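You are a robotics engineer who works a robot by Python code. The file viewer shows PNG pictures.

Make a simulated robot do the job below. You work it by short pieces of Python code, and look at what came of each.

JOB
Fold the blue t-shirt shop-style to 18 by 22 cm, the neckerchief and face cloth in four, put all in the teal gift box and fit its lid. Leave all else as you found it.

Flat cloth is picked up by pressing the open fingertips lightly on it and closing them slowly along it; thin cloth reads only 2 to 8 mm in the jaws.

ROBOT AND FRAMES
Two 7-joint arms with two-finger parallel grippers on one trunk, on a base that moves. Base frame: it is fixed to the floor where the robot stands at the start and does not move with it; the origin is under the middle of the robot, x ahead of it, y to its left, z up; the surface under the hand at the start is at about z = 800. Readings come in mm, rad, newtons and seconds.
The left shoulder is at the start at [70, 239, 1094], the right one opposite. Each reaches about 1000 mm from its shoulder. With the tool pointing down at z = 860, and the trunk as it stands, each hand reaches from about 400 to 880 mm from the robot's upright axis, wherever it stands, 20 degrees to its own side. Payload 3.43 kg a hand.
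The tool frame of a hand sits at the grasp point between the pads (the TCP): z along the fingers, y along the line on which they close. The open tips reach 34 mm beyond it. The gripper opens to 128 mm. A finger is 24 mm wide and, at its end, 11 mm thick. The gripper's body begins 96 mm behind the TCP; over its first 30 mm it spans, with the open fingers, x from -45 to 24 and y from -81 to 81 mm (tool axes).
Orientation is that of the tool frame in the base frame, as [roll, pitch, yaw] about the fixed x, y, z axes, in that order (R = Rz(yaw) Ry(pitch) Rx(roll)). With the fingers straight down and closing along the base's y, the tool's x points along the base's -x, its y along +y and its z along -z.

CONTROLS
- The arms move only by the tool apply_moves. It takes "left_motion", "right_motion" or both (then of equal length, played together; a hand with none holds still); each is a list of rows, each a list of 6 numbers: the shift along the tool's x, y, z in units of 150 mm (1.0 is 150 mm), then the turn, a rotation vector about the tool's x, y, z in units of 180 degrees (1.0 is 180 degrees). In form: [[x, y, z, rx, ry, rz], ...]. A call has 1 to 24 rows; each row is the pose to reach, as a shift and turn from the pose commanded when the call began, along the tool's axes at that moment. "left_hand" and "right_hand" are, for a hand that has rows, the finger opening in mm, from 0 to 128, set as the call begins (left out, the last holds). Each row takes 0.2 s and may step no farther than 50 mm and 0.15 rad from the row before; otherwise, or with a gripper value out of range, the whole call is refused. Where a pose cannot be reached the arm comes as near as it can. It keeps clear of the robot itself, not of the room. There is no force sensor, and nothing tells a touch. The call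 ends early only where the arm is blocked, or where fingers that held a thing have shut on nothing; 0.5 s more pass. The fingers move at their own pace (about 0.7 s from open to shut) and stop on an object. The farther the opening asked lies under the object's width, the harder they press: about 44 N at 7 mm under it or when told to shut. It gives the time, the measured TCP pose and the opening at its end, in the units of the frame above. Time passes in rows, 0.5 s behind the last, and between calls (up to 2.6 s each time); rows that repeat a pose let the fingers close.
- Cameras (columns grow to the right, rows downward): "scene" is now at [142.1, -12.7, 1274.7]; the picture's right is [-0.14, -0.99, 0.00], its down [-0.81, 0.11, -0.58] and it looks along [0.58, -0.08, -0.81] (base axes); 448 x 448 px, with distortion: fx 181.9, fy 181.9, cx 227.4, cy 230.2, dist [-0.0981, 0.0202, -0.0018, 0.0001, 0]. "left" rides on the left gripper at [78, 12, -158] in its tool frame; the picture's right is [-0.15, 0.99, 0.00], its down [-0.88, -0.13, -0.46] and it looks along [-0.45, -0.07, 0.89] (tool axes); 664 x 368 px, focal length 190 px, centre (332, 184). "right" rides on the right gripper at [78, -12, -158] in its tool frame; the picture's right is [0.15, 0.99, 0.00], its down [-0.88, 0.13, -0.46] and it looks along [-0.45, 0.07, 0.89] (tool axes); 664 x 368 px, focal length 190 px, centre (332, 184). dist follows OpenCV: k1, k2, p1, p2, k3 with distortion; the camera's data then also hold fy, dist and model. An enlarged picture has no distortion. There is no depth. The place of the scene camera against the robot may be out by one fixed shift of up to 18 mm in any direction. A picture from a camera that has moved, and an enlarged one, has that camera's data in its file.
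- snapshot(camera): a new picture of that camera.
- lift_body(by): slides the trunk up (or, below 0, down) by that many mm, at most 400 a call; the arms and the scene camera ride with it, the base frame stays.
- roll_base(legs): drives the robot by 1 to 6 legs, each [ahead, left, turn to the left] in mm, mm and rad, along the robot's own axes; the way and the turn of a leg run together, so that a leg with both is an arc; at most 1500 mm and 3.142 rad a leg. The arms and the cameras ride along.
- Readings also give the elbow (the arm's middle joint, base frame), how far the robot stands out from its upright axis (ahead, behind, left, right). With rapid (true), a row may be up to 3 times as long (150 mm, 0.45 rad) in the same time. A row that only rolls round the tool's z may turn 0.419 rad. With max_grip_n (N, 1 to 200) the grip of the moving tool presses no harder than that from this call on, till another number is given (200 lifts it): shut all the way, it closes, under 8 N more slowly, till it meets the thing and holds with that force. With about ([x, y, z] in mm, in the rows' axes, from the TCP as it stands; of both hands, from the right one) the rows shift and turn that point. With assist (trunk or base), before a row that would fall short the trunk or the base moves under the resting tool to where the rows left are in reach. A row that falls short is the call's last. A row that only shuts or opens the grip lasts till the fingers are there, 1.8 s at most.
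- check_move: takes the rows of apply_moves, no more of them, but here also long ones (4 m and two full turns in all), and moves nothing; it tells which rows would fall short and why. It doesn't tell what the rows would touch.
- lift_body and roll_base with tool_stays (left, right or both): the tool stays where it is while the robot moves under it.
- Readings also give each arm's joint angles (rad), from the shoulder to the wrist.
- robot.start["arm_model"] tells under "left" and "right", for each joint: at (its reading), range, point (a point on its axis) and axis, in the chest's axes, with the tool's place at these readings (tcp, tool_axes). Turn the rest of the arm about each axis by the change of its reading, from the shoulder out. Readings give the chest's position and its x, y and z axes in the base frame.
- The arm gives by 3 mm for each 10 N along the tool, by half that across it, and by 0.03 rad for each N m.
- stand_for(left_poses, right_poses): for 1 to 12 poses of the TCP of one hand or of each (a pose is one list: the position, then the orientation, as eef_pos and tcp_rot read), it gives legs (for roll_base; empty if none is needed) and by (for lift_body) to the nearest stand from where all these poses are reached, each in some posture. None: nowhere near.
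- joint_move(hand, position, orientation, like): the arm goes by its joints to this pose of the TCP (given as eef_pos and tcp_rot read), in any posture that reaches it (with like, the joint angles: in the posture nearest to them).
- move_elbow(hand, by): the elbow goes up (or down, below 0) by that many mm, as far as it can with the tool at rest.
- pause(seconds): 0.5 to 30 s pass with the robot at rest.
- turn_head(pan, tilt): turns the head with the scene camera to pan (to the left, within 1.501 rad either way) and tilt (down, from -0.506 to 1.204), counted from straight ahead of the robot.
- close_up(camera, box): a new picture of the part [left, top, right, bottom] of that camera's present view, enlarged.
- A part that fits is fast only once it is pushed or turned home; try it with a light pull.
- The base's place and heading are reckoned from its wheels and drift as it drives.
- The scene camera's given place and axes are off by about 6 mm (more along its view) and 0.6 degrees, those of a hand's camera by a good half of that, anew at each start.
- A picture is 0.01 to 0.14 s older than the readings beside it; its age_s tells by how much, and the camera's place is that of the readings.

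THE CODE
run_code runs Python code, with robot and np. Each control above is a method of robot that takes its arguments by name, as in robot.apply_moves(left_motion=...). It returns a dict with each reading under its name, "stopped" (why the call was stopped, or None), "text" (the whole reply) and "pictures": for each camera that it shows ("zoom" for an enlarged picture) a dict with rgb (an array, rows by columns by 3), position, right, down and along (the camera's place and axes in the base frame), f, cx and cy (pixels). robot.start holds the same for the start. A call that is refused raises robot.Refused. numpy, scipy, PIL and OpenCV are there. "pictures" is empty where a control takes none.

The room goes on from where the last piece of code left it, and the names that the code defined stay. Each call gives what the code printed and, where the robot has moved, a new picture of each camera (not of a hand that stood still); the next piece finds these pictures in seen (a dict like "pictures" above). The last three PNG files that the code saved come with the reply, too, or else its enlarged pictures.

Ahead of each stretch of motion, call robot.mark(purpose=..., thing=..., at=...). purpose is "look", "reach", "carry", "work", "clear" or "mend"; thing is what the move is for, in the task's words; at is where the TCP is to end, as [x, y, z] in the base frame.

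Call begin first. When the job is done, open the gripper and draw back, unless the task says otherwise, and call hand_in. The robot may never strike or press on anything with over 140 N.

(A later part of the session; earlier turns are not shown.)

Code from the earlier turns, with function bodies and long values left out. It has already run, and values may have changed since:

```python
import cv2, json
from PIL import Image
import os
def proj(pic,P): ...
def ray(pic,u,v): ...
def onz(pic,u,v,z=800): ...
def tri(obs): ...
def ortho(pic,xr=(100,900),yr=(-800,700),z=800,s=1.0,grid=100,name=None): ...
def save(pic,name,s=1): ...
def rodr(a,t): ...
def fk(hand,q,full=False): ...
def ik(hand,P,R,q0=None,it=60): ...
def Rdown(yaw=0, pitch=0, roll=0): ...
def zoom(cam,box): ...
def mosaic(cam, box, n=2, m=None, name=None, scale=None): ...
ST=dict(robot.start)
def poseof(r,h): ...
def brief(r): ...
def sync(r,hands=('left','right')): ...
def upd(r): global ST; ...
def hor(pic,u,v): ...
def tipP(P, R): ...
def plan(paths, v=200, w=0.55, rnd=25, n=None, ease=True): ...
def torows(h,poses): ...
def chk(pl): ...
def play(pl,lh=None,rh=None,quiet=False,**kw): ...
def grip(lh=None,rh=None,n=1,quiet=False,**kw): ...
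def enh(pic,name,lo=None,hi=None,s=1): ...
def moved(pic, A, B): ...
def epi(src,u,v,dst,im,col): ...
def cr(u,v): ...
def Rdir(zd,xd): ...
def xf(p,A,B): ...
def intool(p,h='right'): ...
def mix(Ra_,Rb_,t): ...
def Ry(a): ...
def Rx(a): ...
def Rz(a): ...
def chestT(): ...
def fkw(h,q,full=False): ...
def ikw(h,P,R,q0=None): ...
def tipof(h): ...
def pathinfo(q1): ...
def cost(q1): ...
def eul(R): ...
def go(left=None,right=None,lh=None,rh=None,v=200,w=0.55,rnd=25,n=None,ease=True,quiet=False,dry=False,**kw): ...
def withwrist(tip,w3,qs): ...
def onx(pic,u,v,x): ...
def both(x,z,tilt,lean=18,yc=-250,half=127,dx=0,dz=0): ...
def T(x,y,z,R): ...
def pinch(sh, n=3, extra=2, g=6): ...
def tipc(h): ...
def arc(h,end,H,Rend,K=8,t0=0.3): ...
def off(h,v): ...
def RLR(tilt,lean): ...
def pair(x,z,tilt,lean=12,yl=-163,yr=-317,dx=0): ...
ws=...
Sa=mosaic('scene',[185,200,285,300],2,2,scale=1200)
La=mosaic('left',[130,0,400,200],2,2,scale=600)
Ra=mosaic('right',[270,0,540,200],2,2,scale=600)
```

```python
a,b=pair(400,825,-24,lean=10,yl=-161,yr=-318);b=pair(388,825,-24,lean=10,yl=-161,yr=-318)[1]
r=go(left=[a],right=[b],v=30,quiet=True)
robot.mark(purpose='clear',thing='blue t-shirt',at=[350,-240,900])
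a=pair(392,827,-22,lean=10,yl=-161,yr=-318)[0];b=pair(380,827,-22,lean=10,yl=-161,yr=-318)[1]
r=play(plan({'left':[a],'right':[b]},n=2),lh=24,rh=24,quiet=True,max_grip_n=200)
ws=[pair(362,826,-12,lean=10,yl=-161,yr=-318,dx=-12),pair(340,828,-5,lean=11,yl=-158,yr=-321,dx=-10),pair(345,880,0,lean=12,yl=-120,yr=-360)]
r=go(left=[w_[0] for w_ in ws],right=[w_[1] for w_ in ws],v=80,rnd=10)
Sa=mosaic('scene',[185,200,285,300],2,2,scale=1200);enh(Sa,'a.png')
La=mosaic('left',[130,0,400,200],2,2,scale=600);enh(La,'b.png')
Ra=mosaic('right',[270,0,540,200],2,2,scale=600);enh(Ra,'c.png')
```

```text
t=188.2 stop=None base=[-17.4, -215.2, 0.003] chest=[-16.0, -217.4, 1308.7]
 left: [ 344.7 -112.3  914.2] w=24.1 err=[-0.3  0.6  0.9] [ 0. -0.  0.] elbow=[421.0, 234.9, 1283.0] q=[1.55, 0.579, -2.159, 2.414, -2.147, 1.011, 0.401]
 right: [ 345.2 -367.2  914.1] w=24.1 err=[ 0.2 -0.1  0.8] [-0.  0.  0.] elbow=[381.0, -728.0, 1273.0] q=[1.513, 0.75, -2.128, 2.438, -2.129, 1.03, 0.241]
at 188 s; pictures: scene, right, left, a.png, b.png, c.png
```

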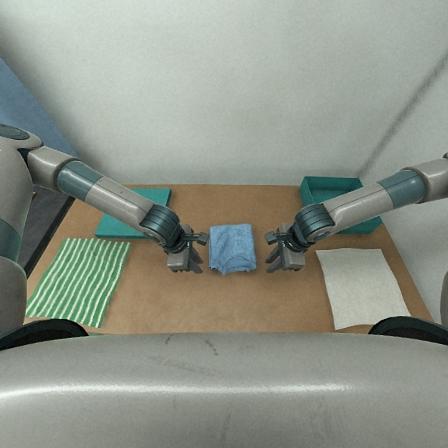

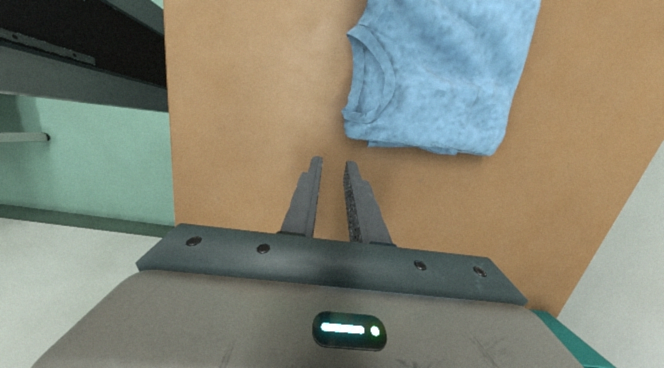

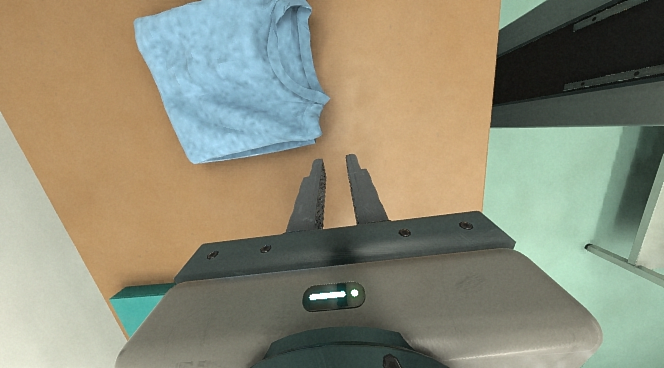

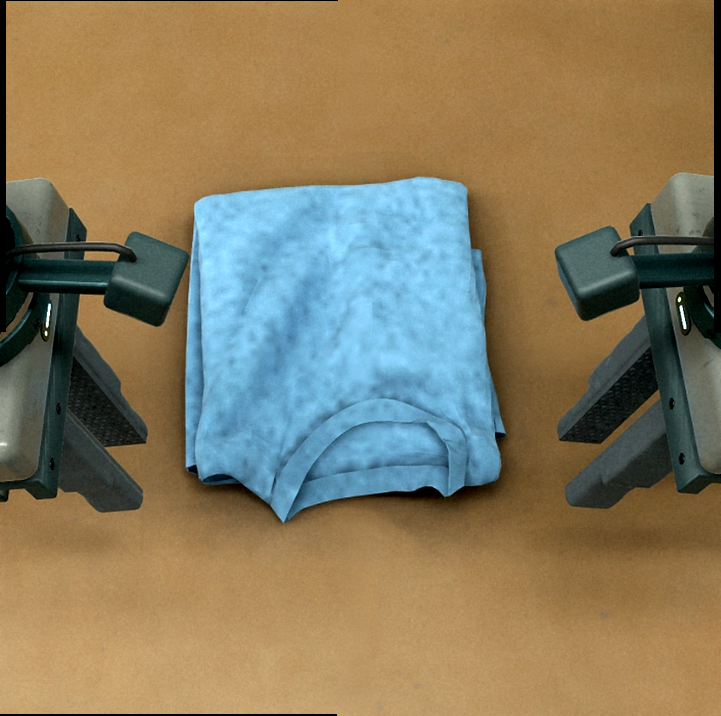

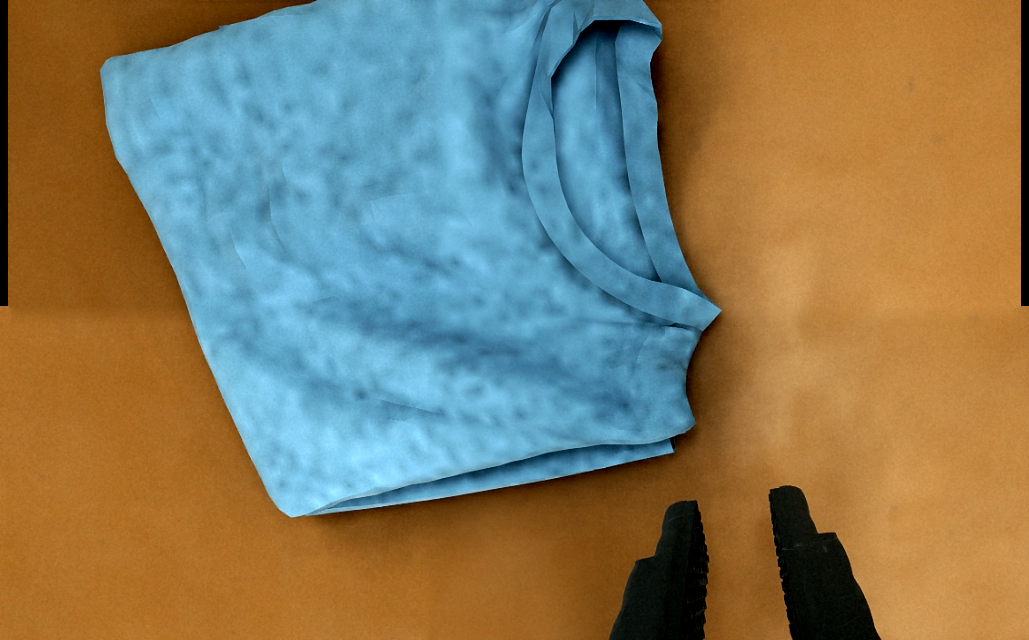

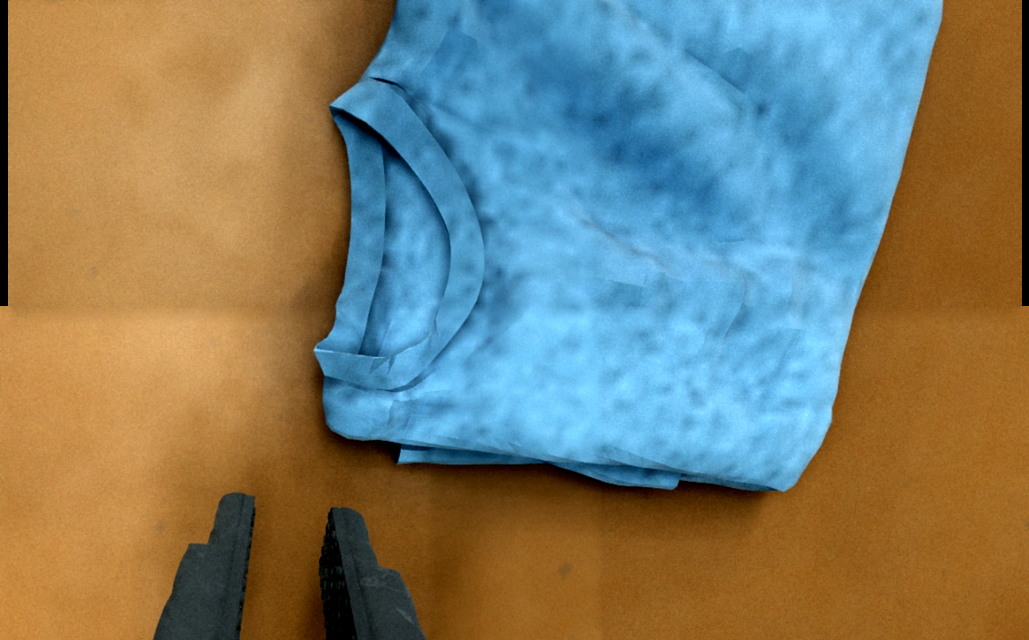

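```python
def measure(pic,z,xr,yr,maskf,s=2.0,name=None):
    im=ortho(pic,xr=xr,yr=yr,z=z,s=s,grid=0).astype(int)
    m=cv2.morphologyEx(maskf(im).astype(np.uint8),cv2.MORPH_OPEN,np.ones((3,3),np.uint8))
    cs,_=cv2.findContours(m,cv2.RETR_EXTERNAL,cv2.CHAIN_APPROX_NONE);c=max(cs,key=cv2.contourArea)
    (cx,cy),(w,h),a=cv2.minAreaRect(c)
    print('rect %.0f x %.0f, angle %.1f, centre (%.0f,%.0f), fill %.2f'%(w/s,h/s,a,xr[1]-cy/s,yr[1]-cx/s,cv2.contourArea(c)/(w*h)))
    if name:
        im=im.astype(np.uint8).copy();cv2.polylines(im,[cv2.boxPoints(((cx,cy),(w,h),a)).astype(np.int32)],True,(255,0,0),1);save(im,name)
blue=lambda im:(im[...,2]>im[...,0]+12)&(im[...,2]>im[...,1]+3)
measure(Sa,818,(310,610),(-360,-110),blue,name='a.png')
for nm,obs in [('collarL',[(La,720,312),(Ra,331,106),(Sa,284,523)]),('collarR',[(La,661,27),(Ra,314,349),(Sa,447,497)]),('foldR',[(La,103,64),(Ra,787,489),(Sa,466,185)]),('foldL',[(La,290,516),(Sa,196,202)]),('hemL',[(La,675,452),(Sa,187,471)]),('hemR',[(Ra,398,463),(Sa,507,435)]),('shL',[(La,693,426),(Sa,201,479)]),('shR',[(Ra,330,428),(Sa,499,478)]),('neckfront',[(La,524,160),(Ra,484,260),(Sa,383,398)])]:
    p,e=tri(obs);print(nm,p,e)
```

```text
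rect 233 x 192, angle 86.7, centre (460,-236), fill 0.88
collarL [ 342.1  -201.55  807.25] [3.4, 1.4, 2.1]
collarR [ 349.1  -294.26  828.46] [3.6, 0.8, 2.9]
foldR [ 568.76 -321.75  818.77] [6.0, 2.9, 3.2]
foldL [ 600.92 -136.06  753.19] [2.0, 2.0]
hemL [ 365.09 -146.63  833.41] [1.1, 1.1]
hemR [ 395.06 -334.95  815.08] [0.1, 0.1]
shL [ 354.93 -156.04  847.59] [1.3, 1.3]
shR [ 360.18 -324.37  836.79] [0.0, 0.0]
neckfront [ 404.82 -257.27  840.96] [4.5, 2.0, 3.6]
at 188 s; pictures: a.png
```

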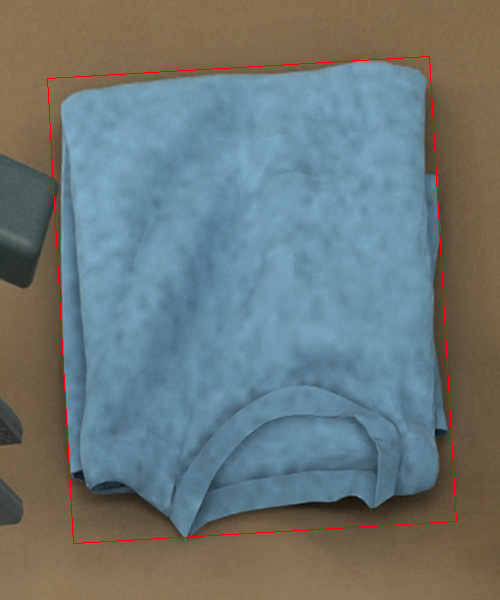

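```python
Lf=robot.snapshot(camera='left')['pictures']['left'];Rf=robot.snapshot(camera='right')['pictures']['right']
print('leg foot',onz(Lf,590,246,0),onz(Rf,47,138,0))
print('table near edge',onz(Lf,499,5),onz(Lf,485,205),onz(Rf,165,5),onz(Rf,175,220))
Sn=mosaic('scene',[10,180,180,335],2,2,scale=600)
ortho(Sn,xr=(100,620),yr=(100,700),z=801,s=1.6,grid=50,name='a.png');
```

```text
leg foot [-1116.99   742.81     0.  ] [-1129.7   -567.59     0.  ]
table near edge [ 121.94 -274.57  800.  ] [121.57 -13.59 800.  ] [ 120.35 -204.64  800.  ] [ 113.71 -492.94  800.  ]
at 188 s; pictures: a.png
```

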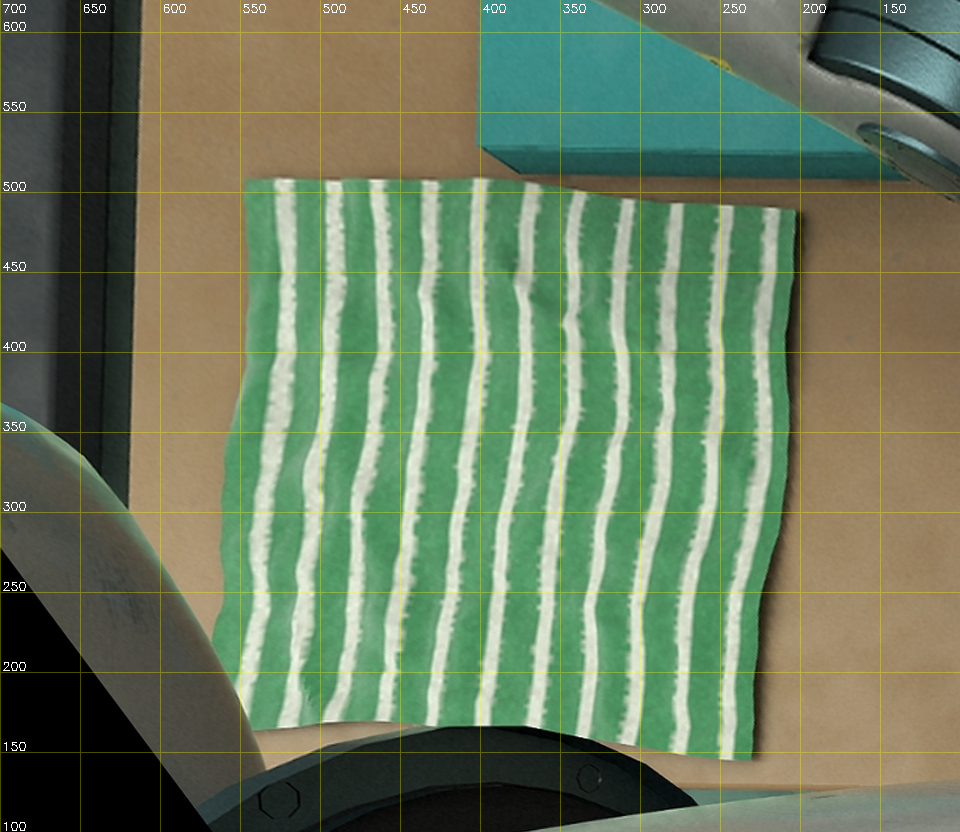

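```python
robot.mark(purpose='reach',thing='neckerchief',at=[165,395,880])
r=robot.roll_base(legs=[[-125,600,0]]);upd(r);sync(r);brief(r)
Sn=mosaic('scene',[160,200,300,330],2,2,scale=700)
ortho(Sn,xr=(100,620),yr=(120,680),z=801,s=1.6,grid=50,name='a.png');
```

```text
t=191.8 stop=None base=[-147.6, 379.1, 0.014] chest=[-142.2, 376.4, 1308.7]
 left: [217.2 486.8 914.1] w=24.1 err=[0. 0. 0.] [0. 0. 0.] elbow=[289.0, 836.0, 1283.0] q=[1.548, 0.579, -2.159, 2.414, -2.147, 1.011, 0.401]
 right: [221.4 231.6 914. ] w=24.1 err=[0. 0. 0.] [0. 0. 0.] elbow=[261.0, -127.0, 1273.0] q=[1.515, 0.75, -2.128, 2.436, -2.128, 1.03, 0.239]
at 192 s; pictures: scene, right, left, a.png
```

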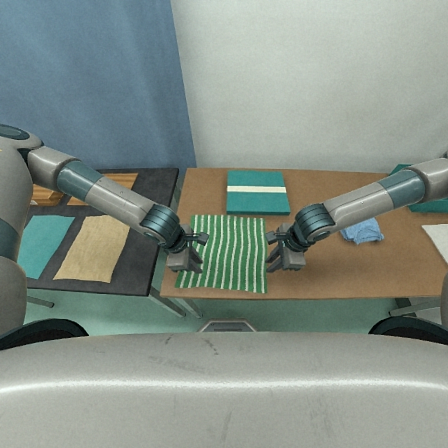

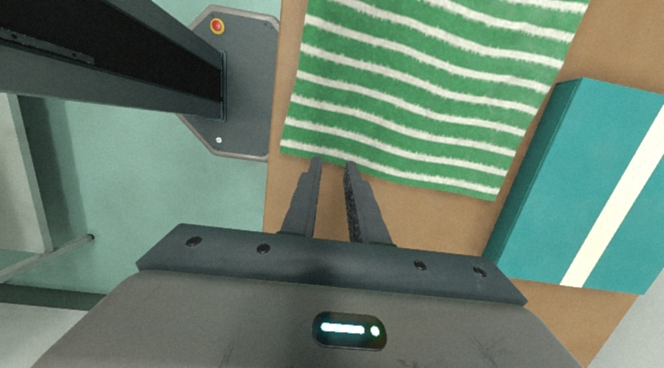

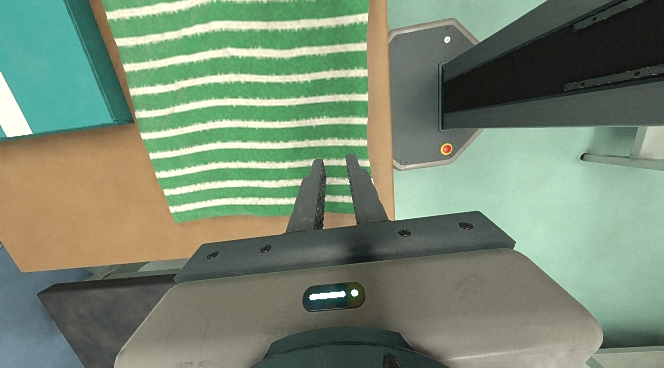

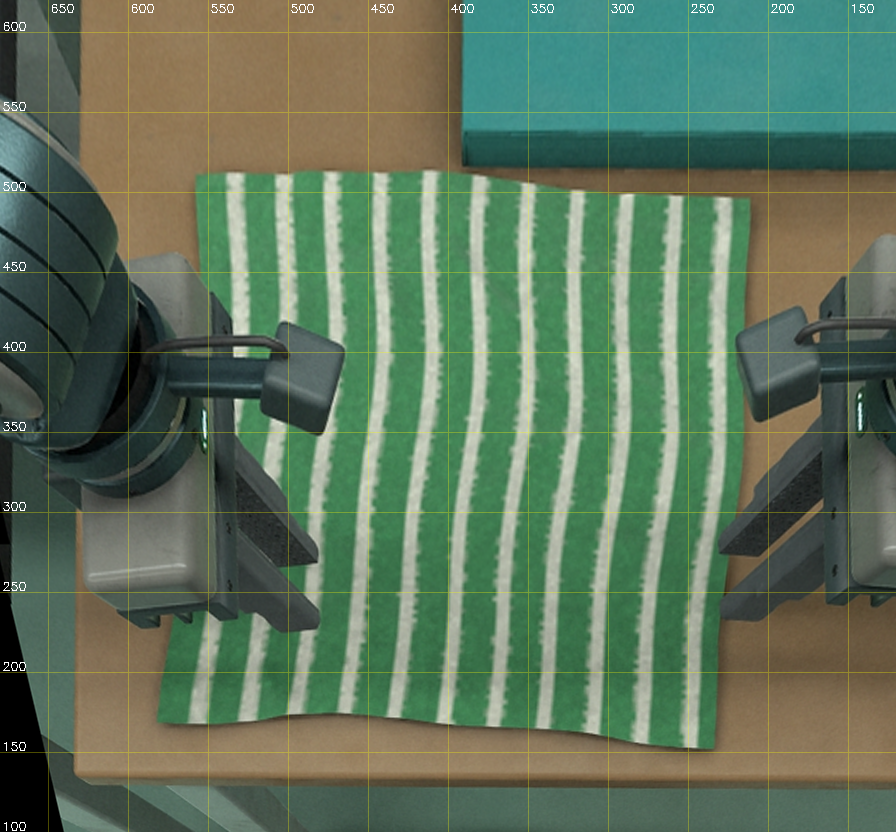

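```python
green=lambda im:(im[...,1]>im[...,0]-6)&(im[...,1]>im[...,2]+3)
Ra=mosaic('right',[260,100,560,230],2,1,scale=600);La=mosaic('left',[110,110,410,240],2,1,scale=600)
a=ortho(Ra,xr=(120,540),yr=(190,290),z=801,s=2,grid=20,name='a.png')
b=ortho(La,xr=(120,540),yr=(500,600),z=801,s=2,grid=20,name='b.png')
save(np.hstack([np.array(Image.open('b.png')),np.array(Image.open('a.png'))]),'a.png');os.remove('b.png')
print(onz(seen['right'],280,152,801),onz(seen['right'],496,201,801),onz(seen['left'],175,222,801))
```

```text
[146.86 236.31 801.  ] [500.12 211.14 801.  ] [499.22 554.41 801.  ]
at 192 s; pictures: a.png
```

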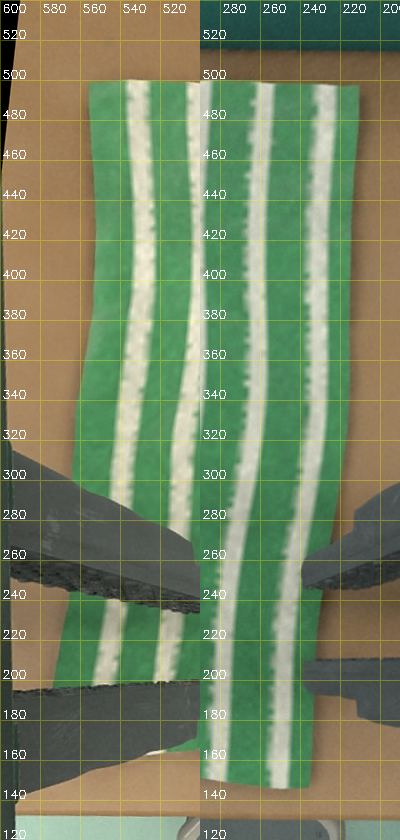

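```python
Rl,Rr_=Rdown(86),Rdown(-94)
r=go(left=[T(171,562,830,Rl)],right=[T(157,251,830,Rr_)],lh=30,rh=30,v=130)
La=mosaic('left',[275,100,395,205],1,1);Ra=mosaic('right',[275,100,395,205],1,1)
def side(files,name='a.png'):
    ims=[np.array(Image.open(f)) for f in files];H=max(i.shape[0] for i in ims)
    for f in files:os.remove(f)
    save(np.hstack([np.pad(i,((0,H-i.shape[0]),(0,4),(0,0))) for i in ims]),name)
ortho(La,xr=(120,220),yr=(510,610),z=801,s=4,grid=10,name='t1.png');ortho(Ra,xr=(120,220),yr=(200,300),z=801,s=4,grid=10,name='t2.png');side(['t1.png','t2.png'])
```

```text
t=194.3 stop=None base=[-147.7, 379.4, 0.014] chest=[-142.8, 378.8, 1309.5]
 left: [170.6 563.1 863.1] w=30.0 err=[-0.4  1.1 -0.9] [ 0.  0. -0.] elbow=[262.0, 863.0, 1224.0] q=[1.382, 0.651, -2.199, 2.459, -2.272, 1.262, 0.316]
 right: [156.5 252.3 863.8] w=30.0 err=[-0.5  1.3 -0.2] [-0. -0.  0.] elbow=[302.0, -35.0, 1197.0] q=[1.323, 0.497, -2.147, 2.464, -2.267, 1.351, 0.628]
at 194 s; pictures: scene, right, left, a.png
```

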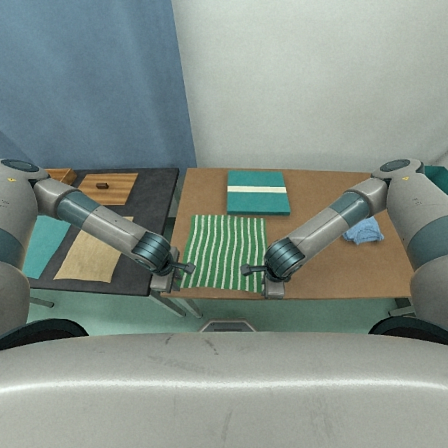

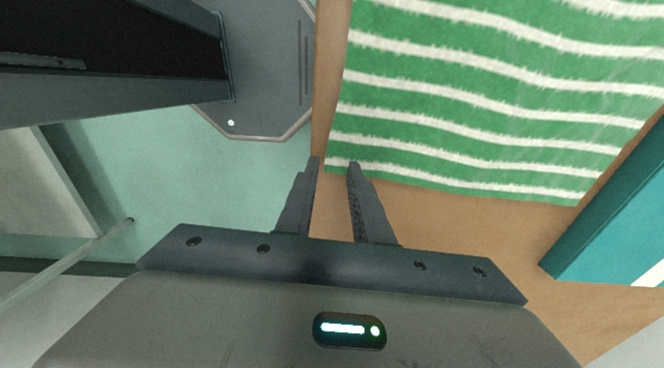

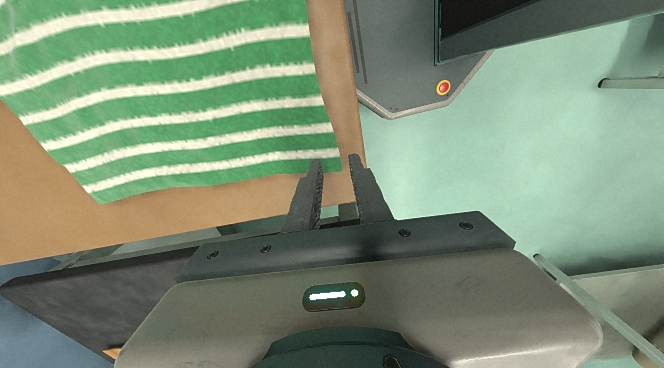

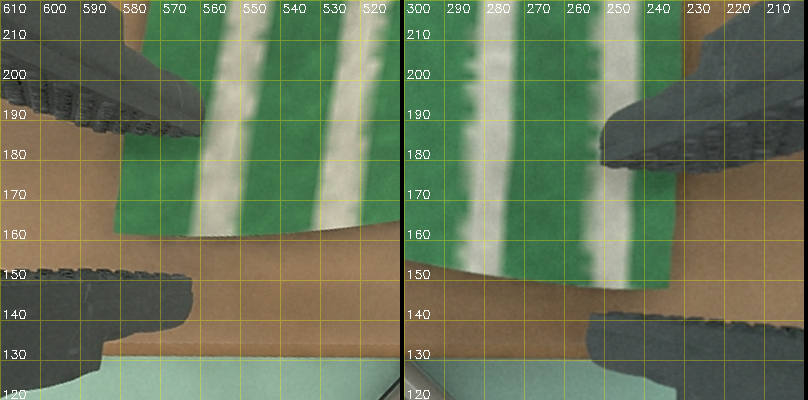

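```python
sync(ST)
r=go(left=[T(174,565,799.5,Rl)],right=[T(156,250,799.5,Rr_)],v=45)
robot.mark(purpose='work',thing='neckerchief',at=[175,405,834])
r=pinch({'left':[11,-0.8,0.3],'right':[11,-0.8,0.3]},n=7,extra=1)
La=mosaic('left',[280,115,390,200],1,1);Ra=mosaic('right',[280,115,390,200],1,1)
save(np.hstack([La['rgb'][:,100:560],Ra['rgb'][:,100:560]]),'a.png')
```

```text
t=195.6 stop=None base=[-147.7, 379.4, 0.014] chest=[-143.5, 378.7, 1308.8]
 left: [174.3 564.7 835.3] w=30.0 err=[ 0.3 -0.3  1.8] [ 0. -0. -0.] elbow=[249.0, 869.0, 1195.0] q=[1.293, 0.672, -2.161, 2.396, -2.314, 1.267, 0.257]
 right: [156.4 250.5 835.3] w=30.0 err=[0.4 0.5 1.8] [ 0.01 -0.    0.  ] elbow=[293.0, -40.0, 1177.0] q=[1.271, 0.51, -2.169, 2.41, -2.33, 1.319, 0.6]
t=197.7 stop=None base=[-147.7, 379.4, 0.014] chest=[-143.5, 378.9, 1308.5]
 left: [185.  564.  835.4] w=0.0 err=[ 0.  -0.2  1.6] [-0.01 -0.   -0.  ] elbow=[248.0, 872.0, 1198.9] q=[1.304, 0.681, -2.15, 2.375, -2.297, 1.246, 0.225]
 right: [167.7 249.5 835.3] w=0.0 err=[0.7 0.3 1.5] [ 0.01 -0.    0.  ] elbow=[296.0, -42.0, 1187.0] q=[1.297, 0.515, -2.176, 2.389, -2.307, 1.286, 0.572]
at 198 s; pictures: scene, right, left, a.png
```

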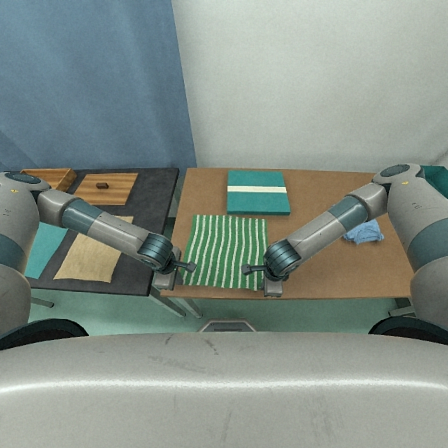

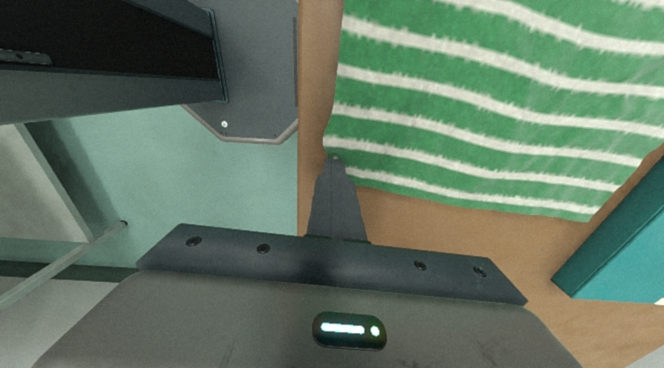

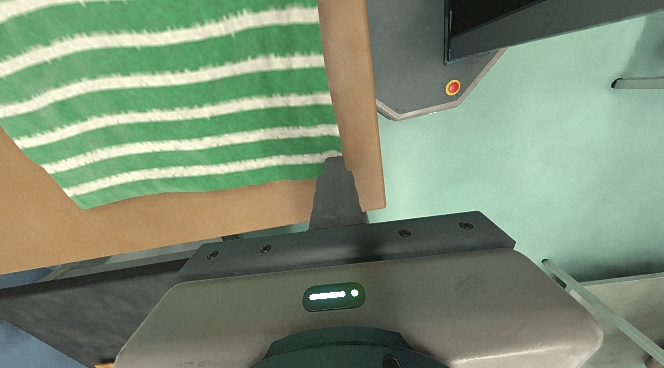

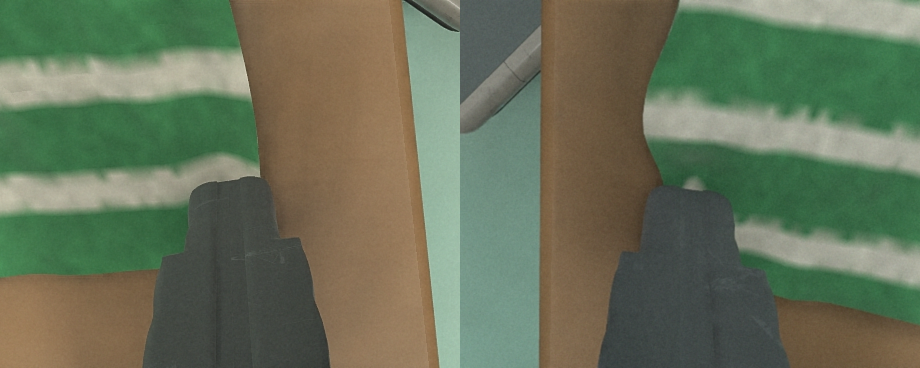

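```python
r=go(left=[T(196,563,845,Rl)],right=[T(178,248,845,Rr_)],v=80,max_grip_n=30)
La=mosaic('left',[260,100,410,210],1,1);Ra=mosaic('right',[260,100,410,210],1,1)
save(np.hstack([La['rgb'][:,100:560],Ra['rgb'][:,100:560]]),'a.png')
```

```text
t=199.2 stop=None base=[-147.7, 379.4, 0.014] chest=[-142.8, 378.9, 1308.7]
 left: [195.9 563.6 879.5] w=0.0 err=[-0.1  0.6  0.5] [-0.01 -0.   -0.  ] elbow=[255.0, 876.0, 1234.0] q=[1.403, 0.691, -2.119, 2.433, -2.183, 1.265, 0.218]
 right: [178.8 247.5 878.8] w=0.0 err=[ 0.8 -0.5 -0.2] [0.01 0.   0.  ] elbow=[303.0, -48.0, 1225.0] q=[1.395, 0.532, -2.136, 2.45, -2.199, 1.297, 0.564]
at 199 s; pictures: scene, right, left, a.png
```

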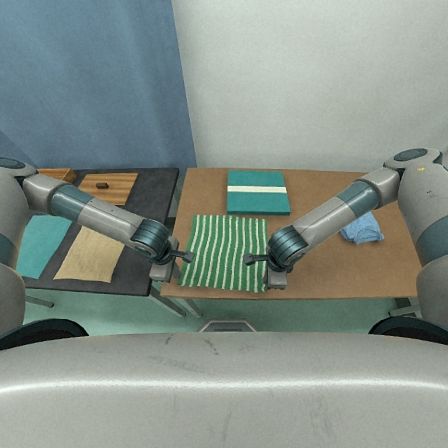

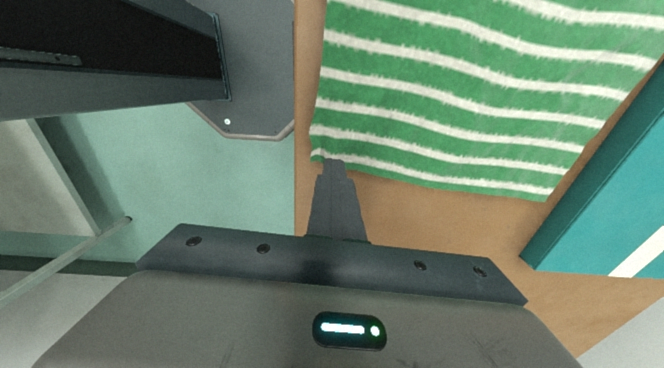

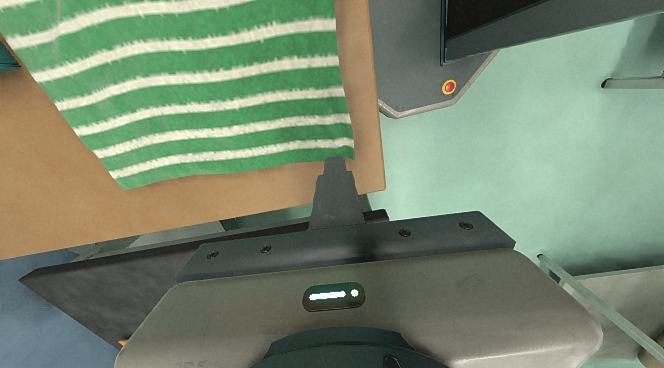

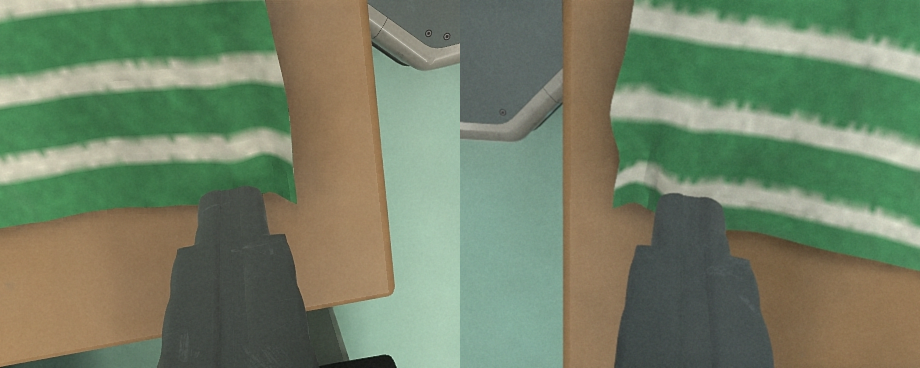

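```python
ortho(La,xr=(120,220),yr=(510,610),z=801,s=4,grid=10,name='t1.png');ortho(Ra,xr=(120,220),yr=(200,300),z=801,s=4,grid=10,name='t2.png');side(['t1.png','t2.png'])
```

```text
at 199 s; pictures: a.png
```

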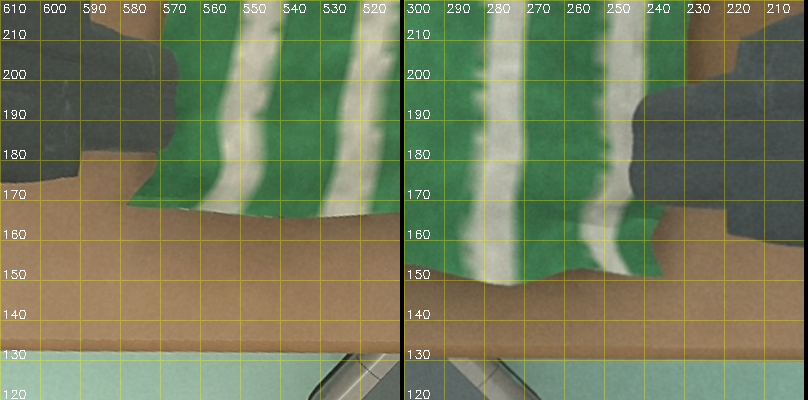

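```python
robot.mark(purpose='mend',thing='neckerchief',at=[190,405,833])
r=go(left=[T(200,562,815,Rl),T(200,562,798.8,Rl)],right=[T(179,250,815,Rr_),T(179,250,798.8,Rr_)],lh=46,rh=46,v=45,rnd=5,max_grip_n=200)
L0=mosaic('left',[280,115,390,200],1,1);R0=mosaic('right',[280,115,390,200],1,1)
r=pinch({'left':[13,-0.9,0],'right':[13,-0.9,0]},n=9,extra=2)
La=mosaic('left',[280,115,390,200],1,1);Ra=mosaic('right',[280,115,390,200],1,1)
save(np.vstack([np.hstack([L0['rgb'][:,100:560],R0['rgb'][:,100:560]]),np.hstack([La['rgb'][:,100:560],Ra['rgb'][:,100:560]])]),'a.png')
```

```text
t=201.0 stop=None base=[-147.7, 379.4, 0.014] chest=[-143.7, 378.7, 1309.1]
 left: [200.5 562.  835.4] w=45.9 err=[0.5 0.  2.6] [-0.01 -0.   -0.  ] elbow=[251.0, 870.0, 1204.0] q=[1.316, 0.675, -2.135, 2.337, -2.257, 1.227, 0.187]
 right: [179.2 249.5 835.3] w=45.5 err=[ 0.2 -0.5  2.5] [ 0.01 -0.    0.  ] elbow=[295.0, -45.0, 1191.0] q=[1.306, 0.524, -2.162, 2.363, -2.281, 1.272, 0.534]
t=203.6 stop=None base=[-147.7, 379.4, 0.014] chest=[-143.6, 378.9, 1308.6]
 left: [213.5 560.9 835.4] w=11.8 err=[ 0.5 -0.2  2.6] [-0.01  0.    0.  ] elbow=[256.0, 867.0, 1211.0] q=[1.34, 0.667, -2.14, 2.306, -2.224, 1.199, 0.168]
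 right: [192.5 249.4 835.3] w=11.8 err=[0.5 0.3 2.5] [0.01 0.   0.  ] elbow=[298.0, -46.0, 1200.0] q=[1.332, 0.525, -2.166, 2.335, -2.253, 1.239, 0.506]
at 204 s; pictures: scene, right, left, a.png
```

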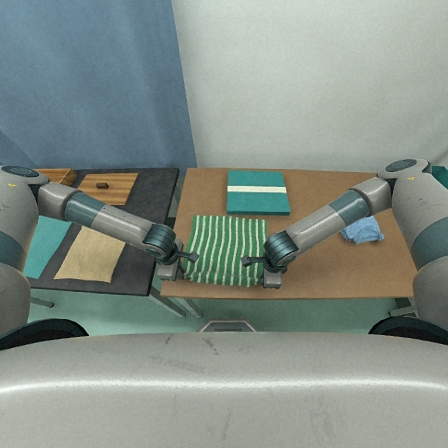

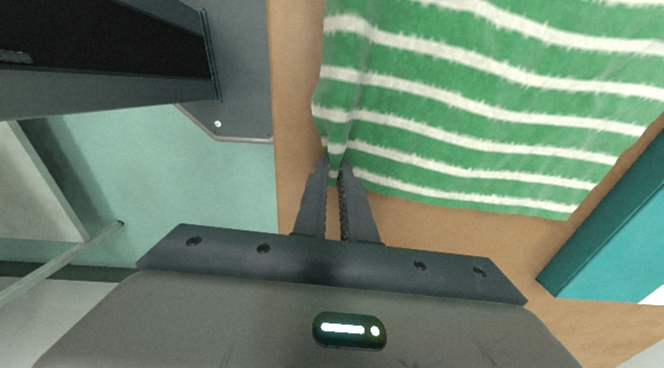

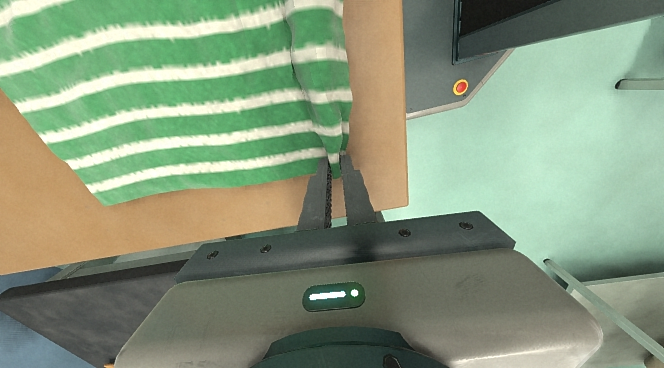

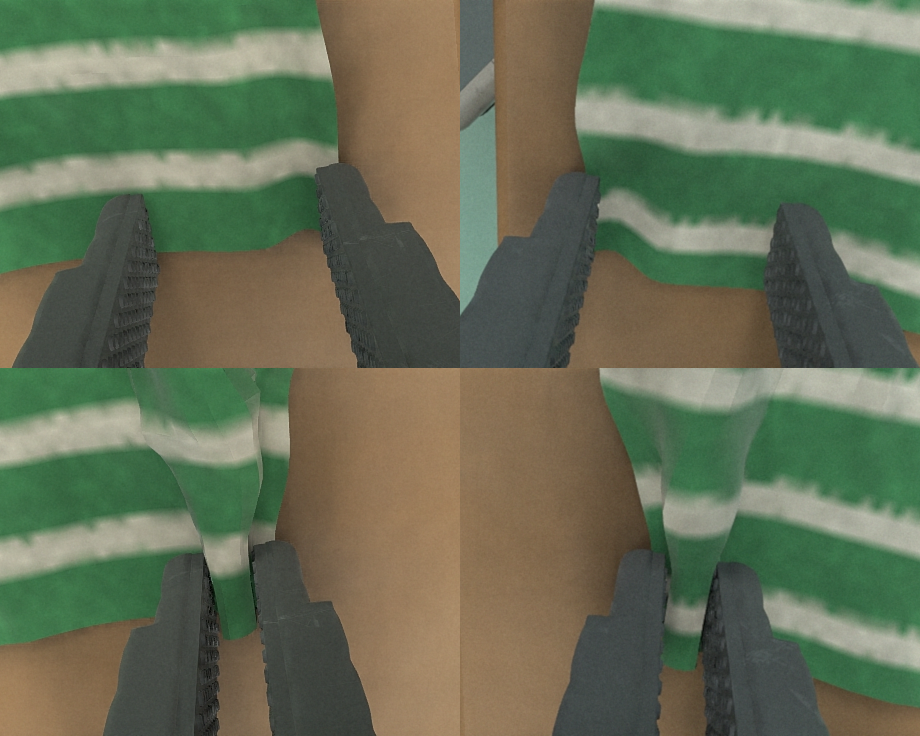

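```python
r=grip(lh=0,rh=0,max_grip_n=30)
robot.mark(purpose='work',thing='neckerchief',at=[470,384,838])
Lw=arc('left',[452,541,812],105,Ry(35)@Rdown(88));Rw=arc('right',[445,227,812],105,Ry(35)@Rdown(-92))
if min(r['left_gripper_width'],r['right_gripper_width'])>0.2:
    r=go(left=Lw,right=Rw,v=110,rnd=8)
    Sn=mosaic('scene',[170,195,290,280],2,2,scale=900);save(Sn,'b.png')
    La=mosaic('left',[260,100,410,210],1,1);Ra=mosaic('right',[260,100,410,210],1,1)
    save(np.hstack([La['rgb'][:,100:560],Ra['rgb'][:,100:560]]),'a.png')
```

```text
t=204.1 stop=None base=[-147.7, 379.4, 0.014] chest=[-143.6, 378.8, 1308.6]
 left: [213.5 560.7 835.4] w=10.4 err=[ 0.5 -0.4  2.6] [-0.   -0.    0.01] elbow=[257.0, 866.0, 1211.0] q=[1.34, 0.663, -2.14, 2.306, -2.224, 1.206, 0.171]
 right: [192.5 249.3 835.3] w=10.4 err=[0.5 0.2 2.5] [ 0.01 -0.    0.  ] elbow=[298.0, -46.0, 1200.0] q=[1.332, 0.525, -2.166, 2.337, -2.257, 1.239, 0.508]
t=208.9 stop=None base=[-147.7, 379.4, 0.014] chest=[-140.6, 378.5, 1310.8]
 left: [472.7 541.  841.4] w=9.6 err=[1.2 0.  1.5] [ 0. -0.  0.] elbow=[326.0, 672.0, 1185.0] q=[1.295, 0.182, -1.906, 0.724, -1.162, 1.641, -1.112]
 right: [466.1 226.8 838.4] w=9.6 err=[ 1.6 -0.2 -1.5] [ 0.  0. -0.] elbow=[333.0, 78.0, 1188.0] q=[1.304, 0.23, -1.929, 0.808, -1.129, 1.602, -0.997]
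at 209 s; pictures: scene, right, left, b.png, a.png
```

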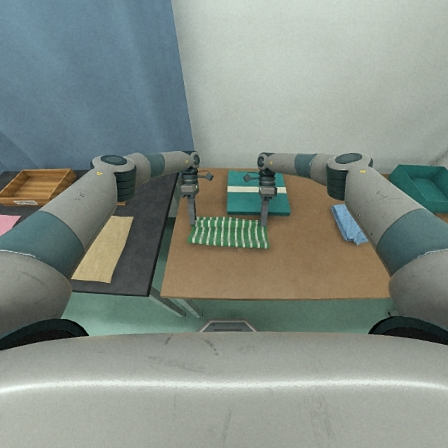

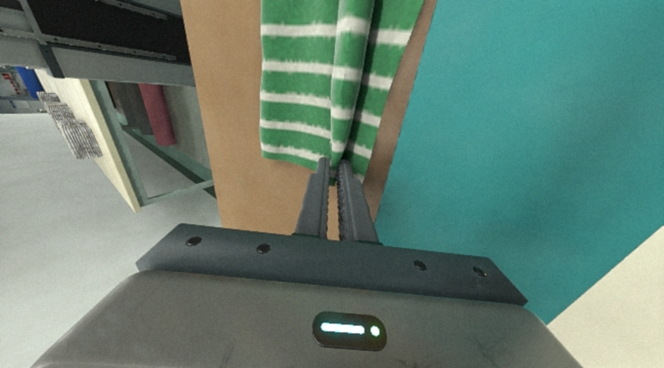

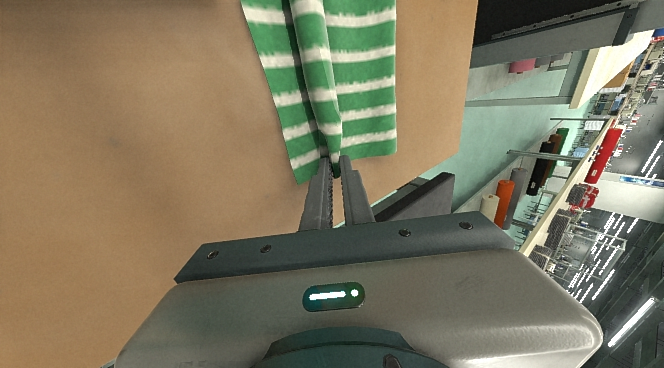

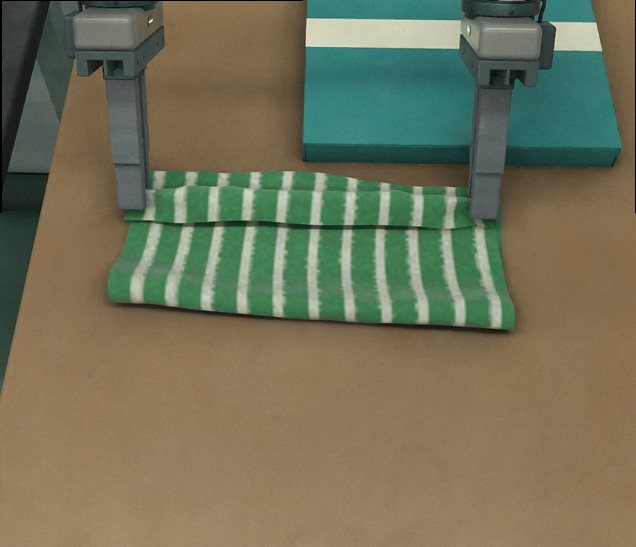

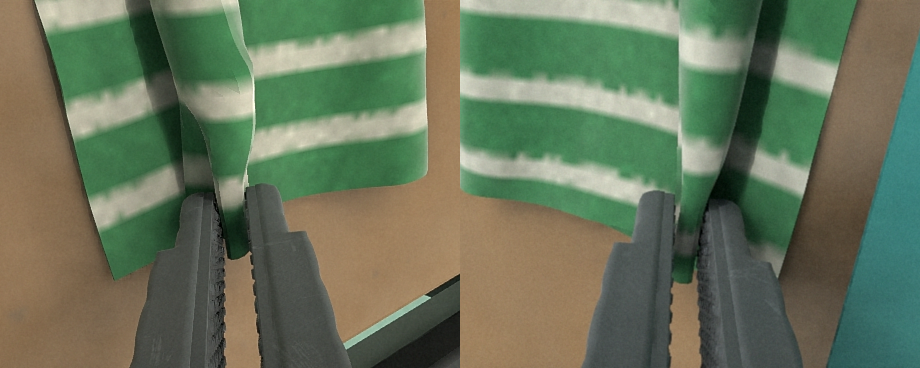

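```python
robot.mark(purpose='clear',thing='neckerchief',at=[490,384,890])
Rl,Rr_=Ry(25)@Rdown(88),Ry(25)@Rdown(-92)
r=play(plan({'left':[T(451,541,816,Rl)],'right':[T(444,227,816,Rr_)]},n=2),lh=26,rh=26,quiet=True,max_grip_n=200)
La=mosaic('left',[260,100,410,210],1,1);Ra=mosaic('right',[260,100,410,210],1,1)
save(np.hstack([La['rgb'][:,100:560],Ra['rgb'][:,100:560]]),'a.png')
```

```text
at 210 s; pictures: scene, right, left, a.png
```

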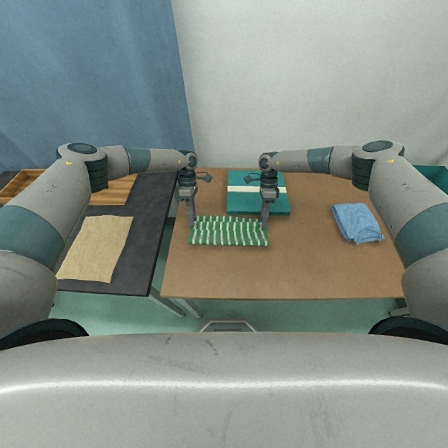

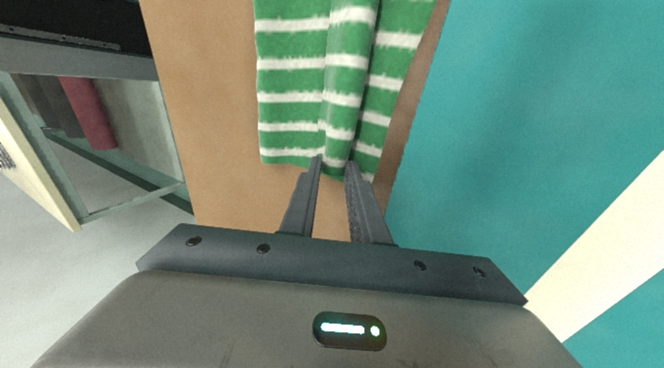

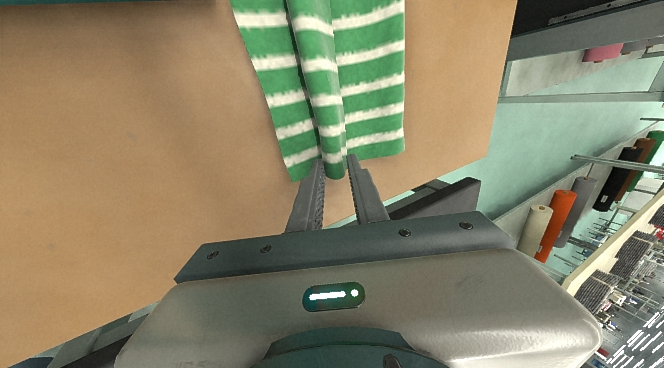

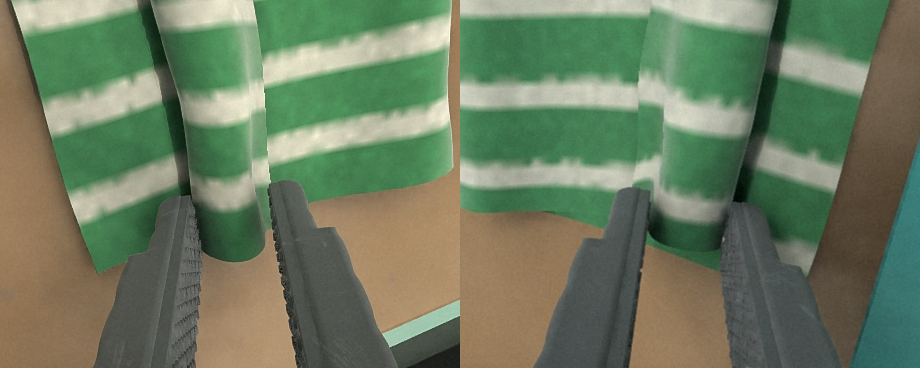

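```python
Lw=[T(474,541,826,Ry(18)@Rdown(88)),T(492,543,850,Ry(10)@Rdown(88)),T(490,548,885,Rdown(88))]
Rw=[T(467,227,828,Ry(18)@Rdown(-92)),T(485,226,853,Ry(10)@Rdown(-92)),T(485,222,885,Rdown(-92))]
r=go(left=Lw,right=Rw,v=70,rnd=8)
Sn=mosaic('scene',[170,195,290,280],2,2,scale=900);save(Sn,'b.png')
ortho(Sn,xr=(280,560),yr=(170,620),z=803,s=2,grid=20,name='a.png');
```

```text
t=212.6 stop=None base=[-147.7, 379.4, 0.014] chest=[-141.0, 378.6, 1311.2]
 left: [489.5 549.  920.5] w=25.5 err=[-0.5  1.   1.5] [-0. -0.  0.] elbow=[308.0, 802.0, 1300.0] q=[1.576, 0.494, -2.002, 1.58, -1.578, 1.138, -0.531]
 right: [486.2 221.3 917.7] w=25.5 err=[ 1.2 -0.7 -1.3] [0. 0. 0.] elbow=[318.0, -35.0, 1306.0] q=[1.593, 0.503, -2.04, 1.607, -1.567, 1.11, -0.422]
at 213 s; pictures: scene, right, left, b.png, a.png
```

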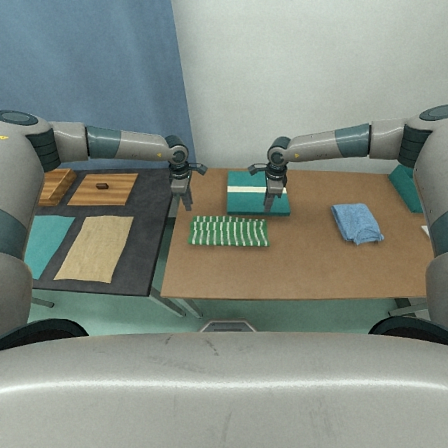

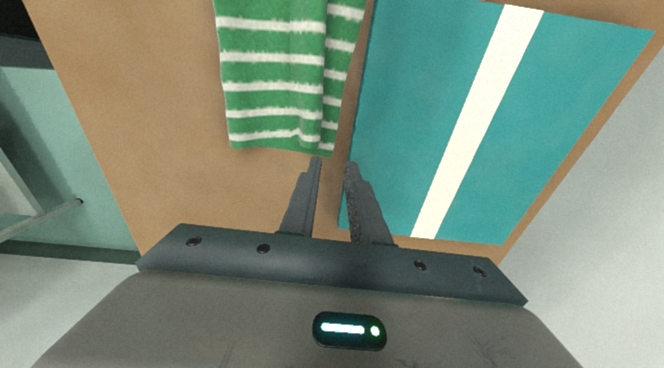

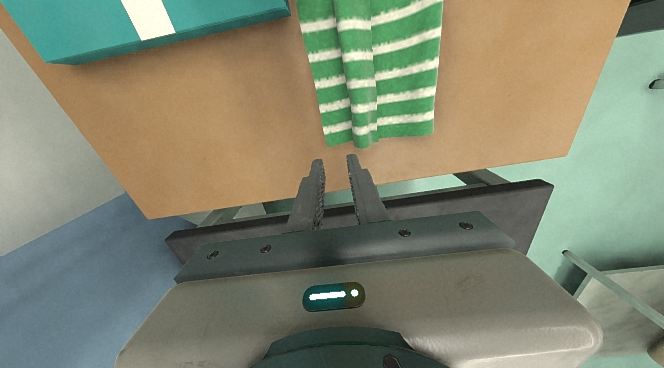

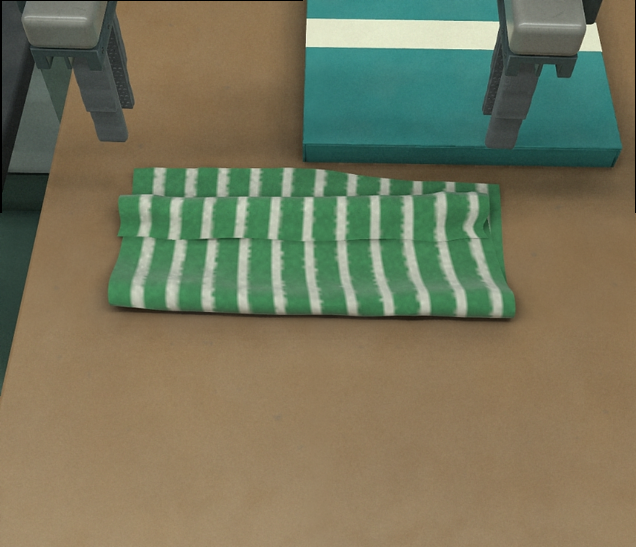

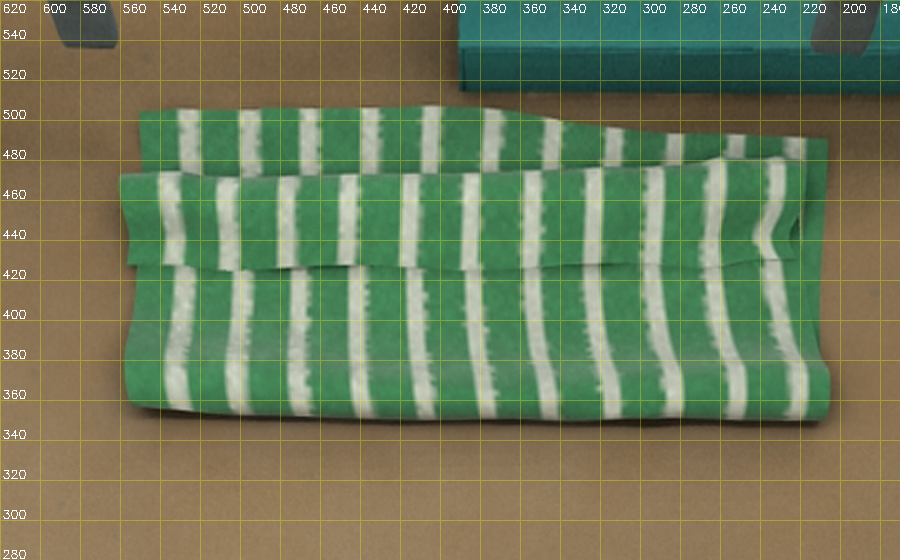

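```python
La=mosaic('left',[305,90,445,168],1,1);Ra=mosaic('right',[215,95,355,173],1,1)
save(np.vstack([La['rgb'],Ra['rgb']]),'a.png')
Sl=mosaic('scene',[184,210,224,250],1,1);Sr=mosaic('scene',[238,210,278,250],1,1)
save(np.hstack([Sl['rgb'],Sr['rgb']]),'b.png',1.4)
```

```text
Traceback (most recent call last):
  File "code94", line 3, in <module>
    save(np.vstack([La['rgb'],Ra['rgb']]),'a.png')
         ~~~~~~~~~^^^^^^^^^^^^^^^^^^^^^^^
ValueError: all the input array dimensions except for the concatenation axis must match exactly, but along dimension 1, the array at index 0 has size 663 and the array at index 1 has size 664
at 213 s; pictures: 497_zoom.png, 498_zoom.png
```

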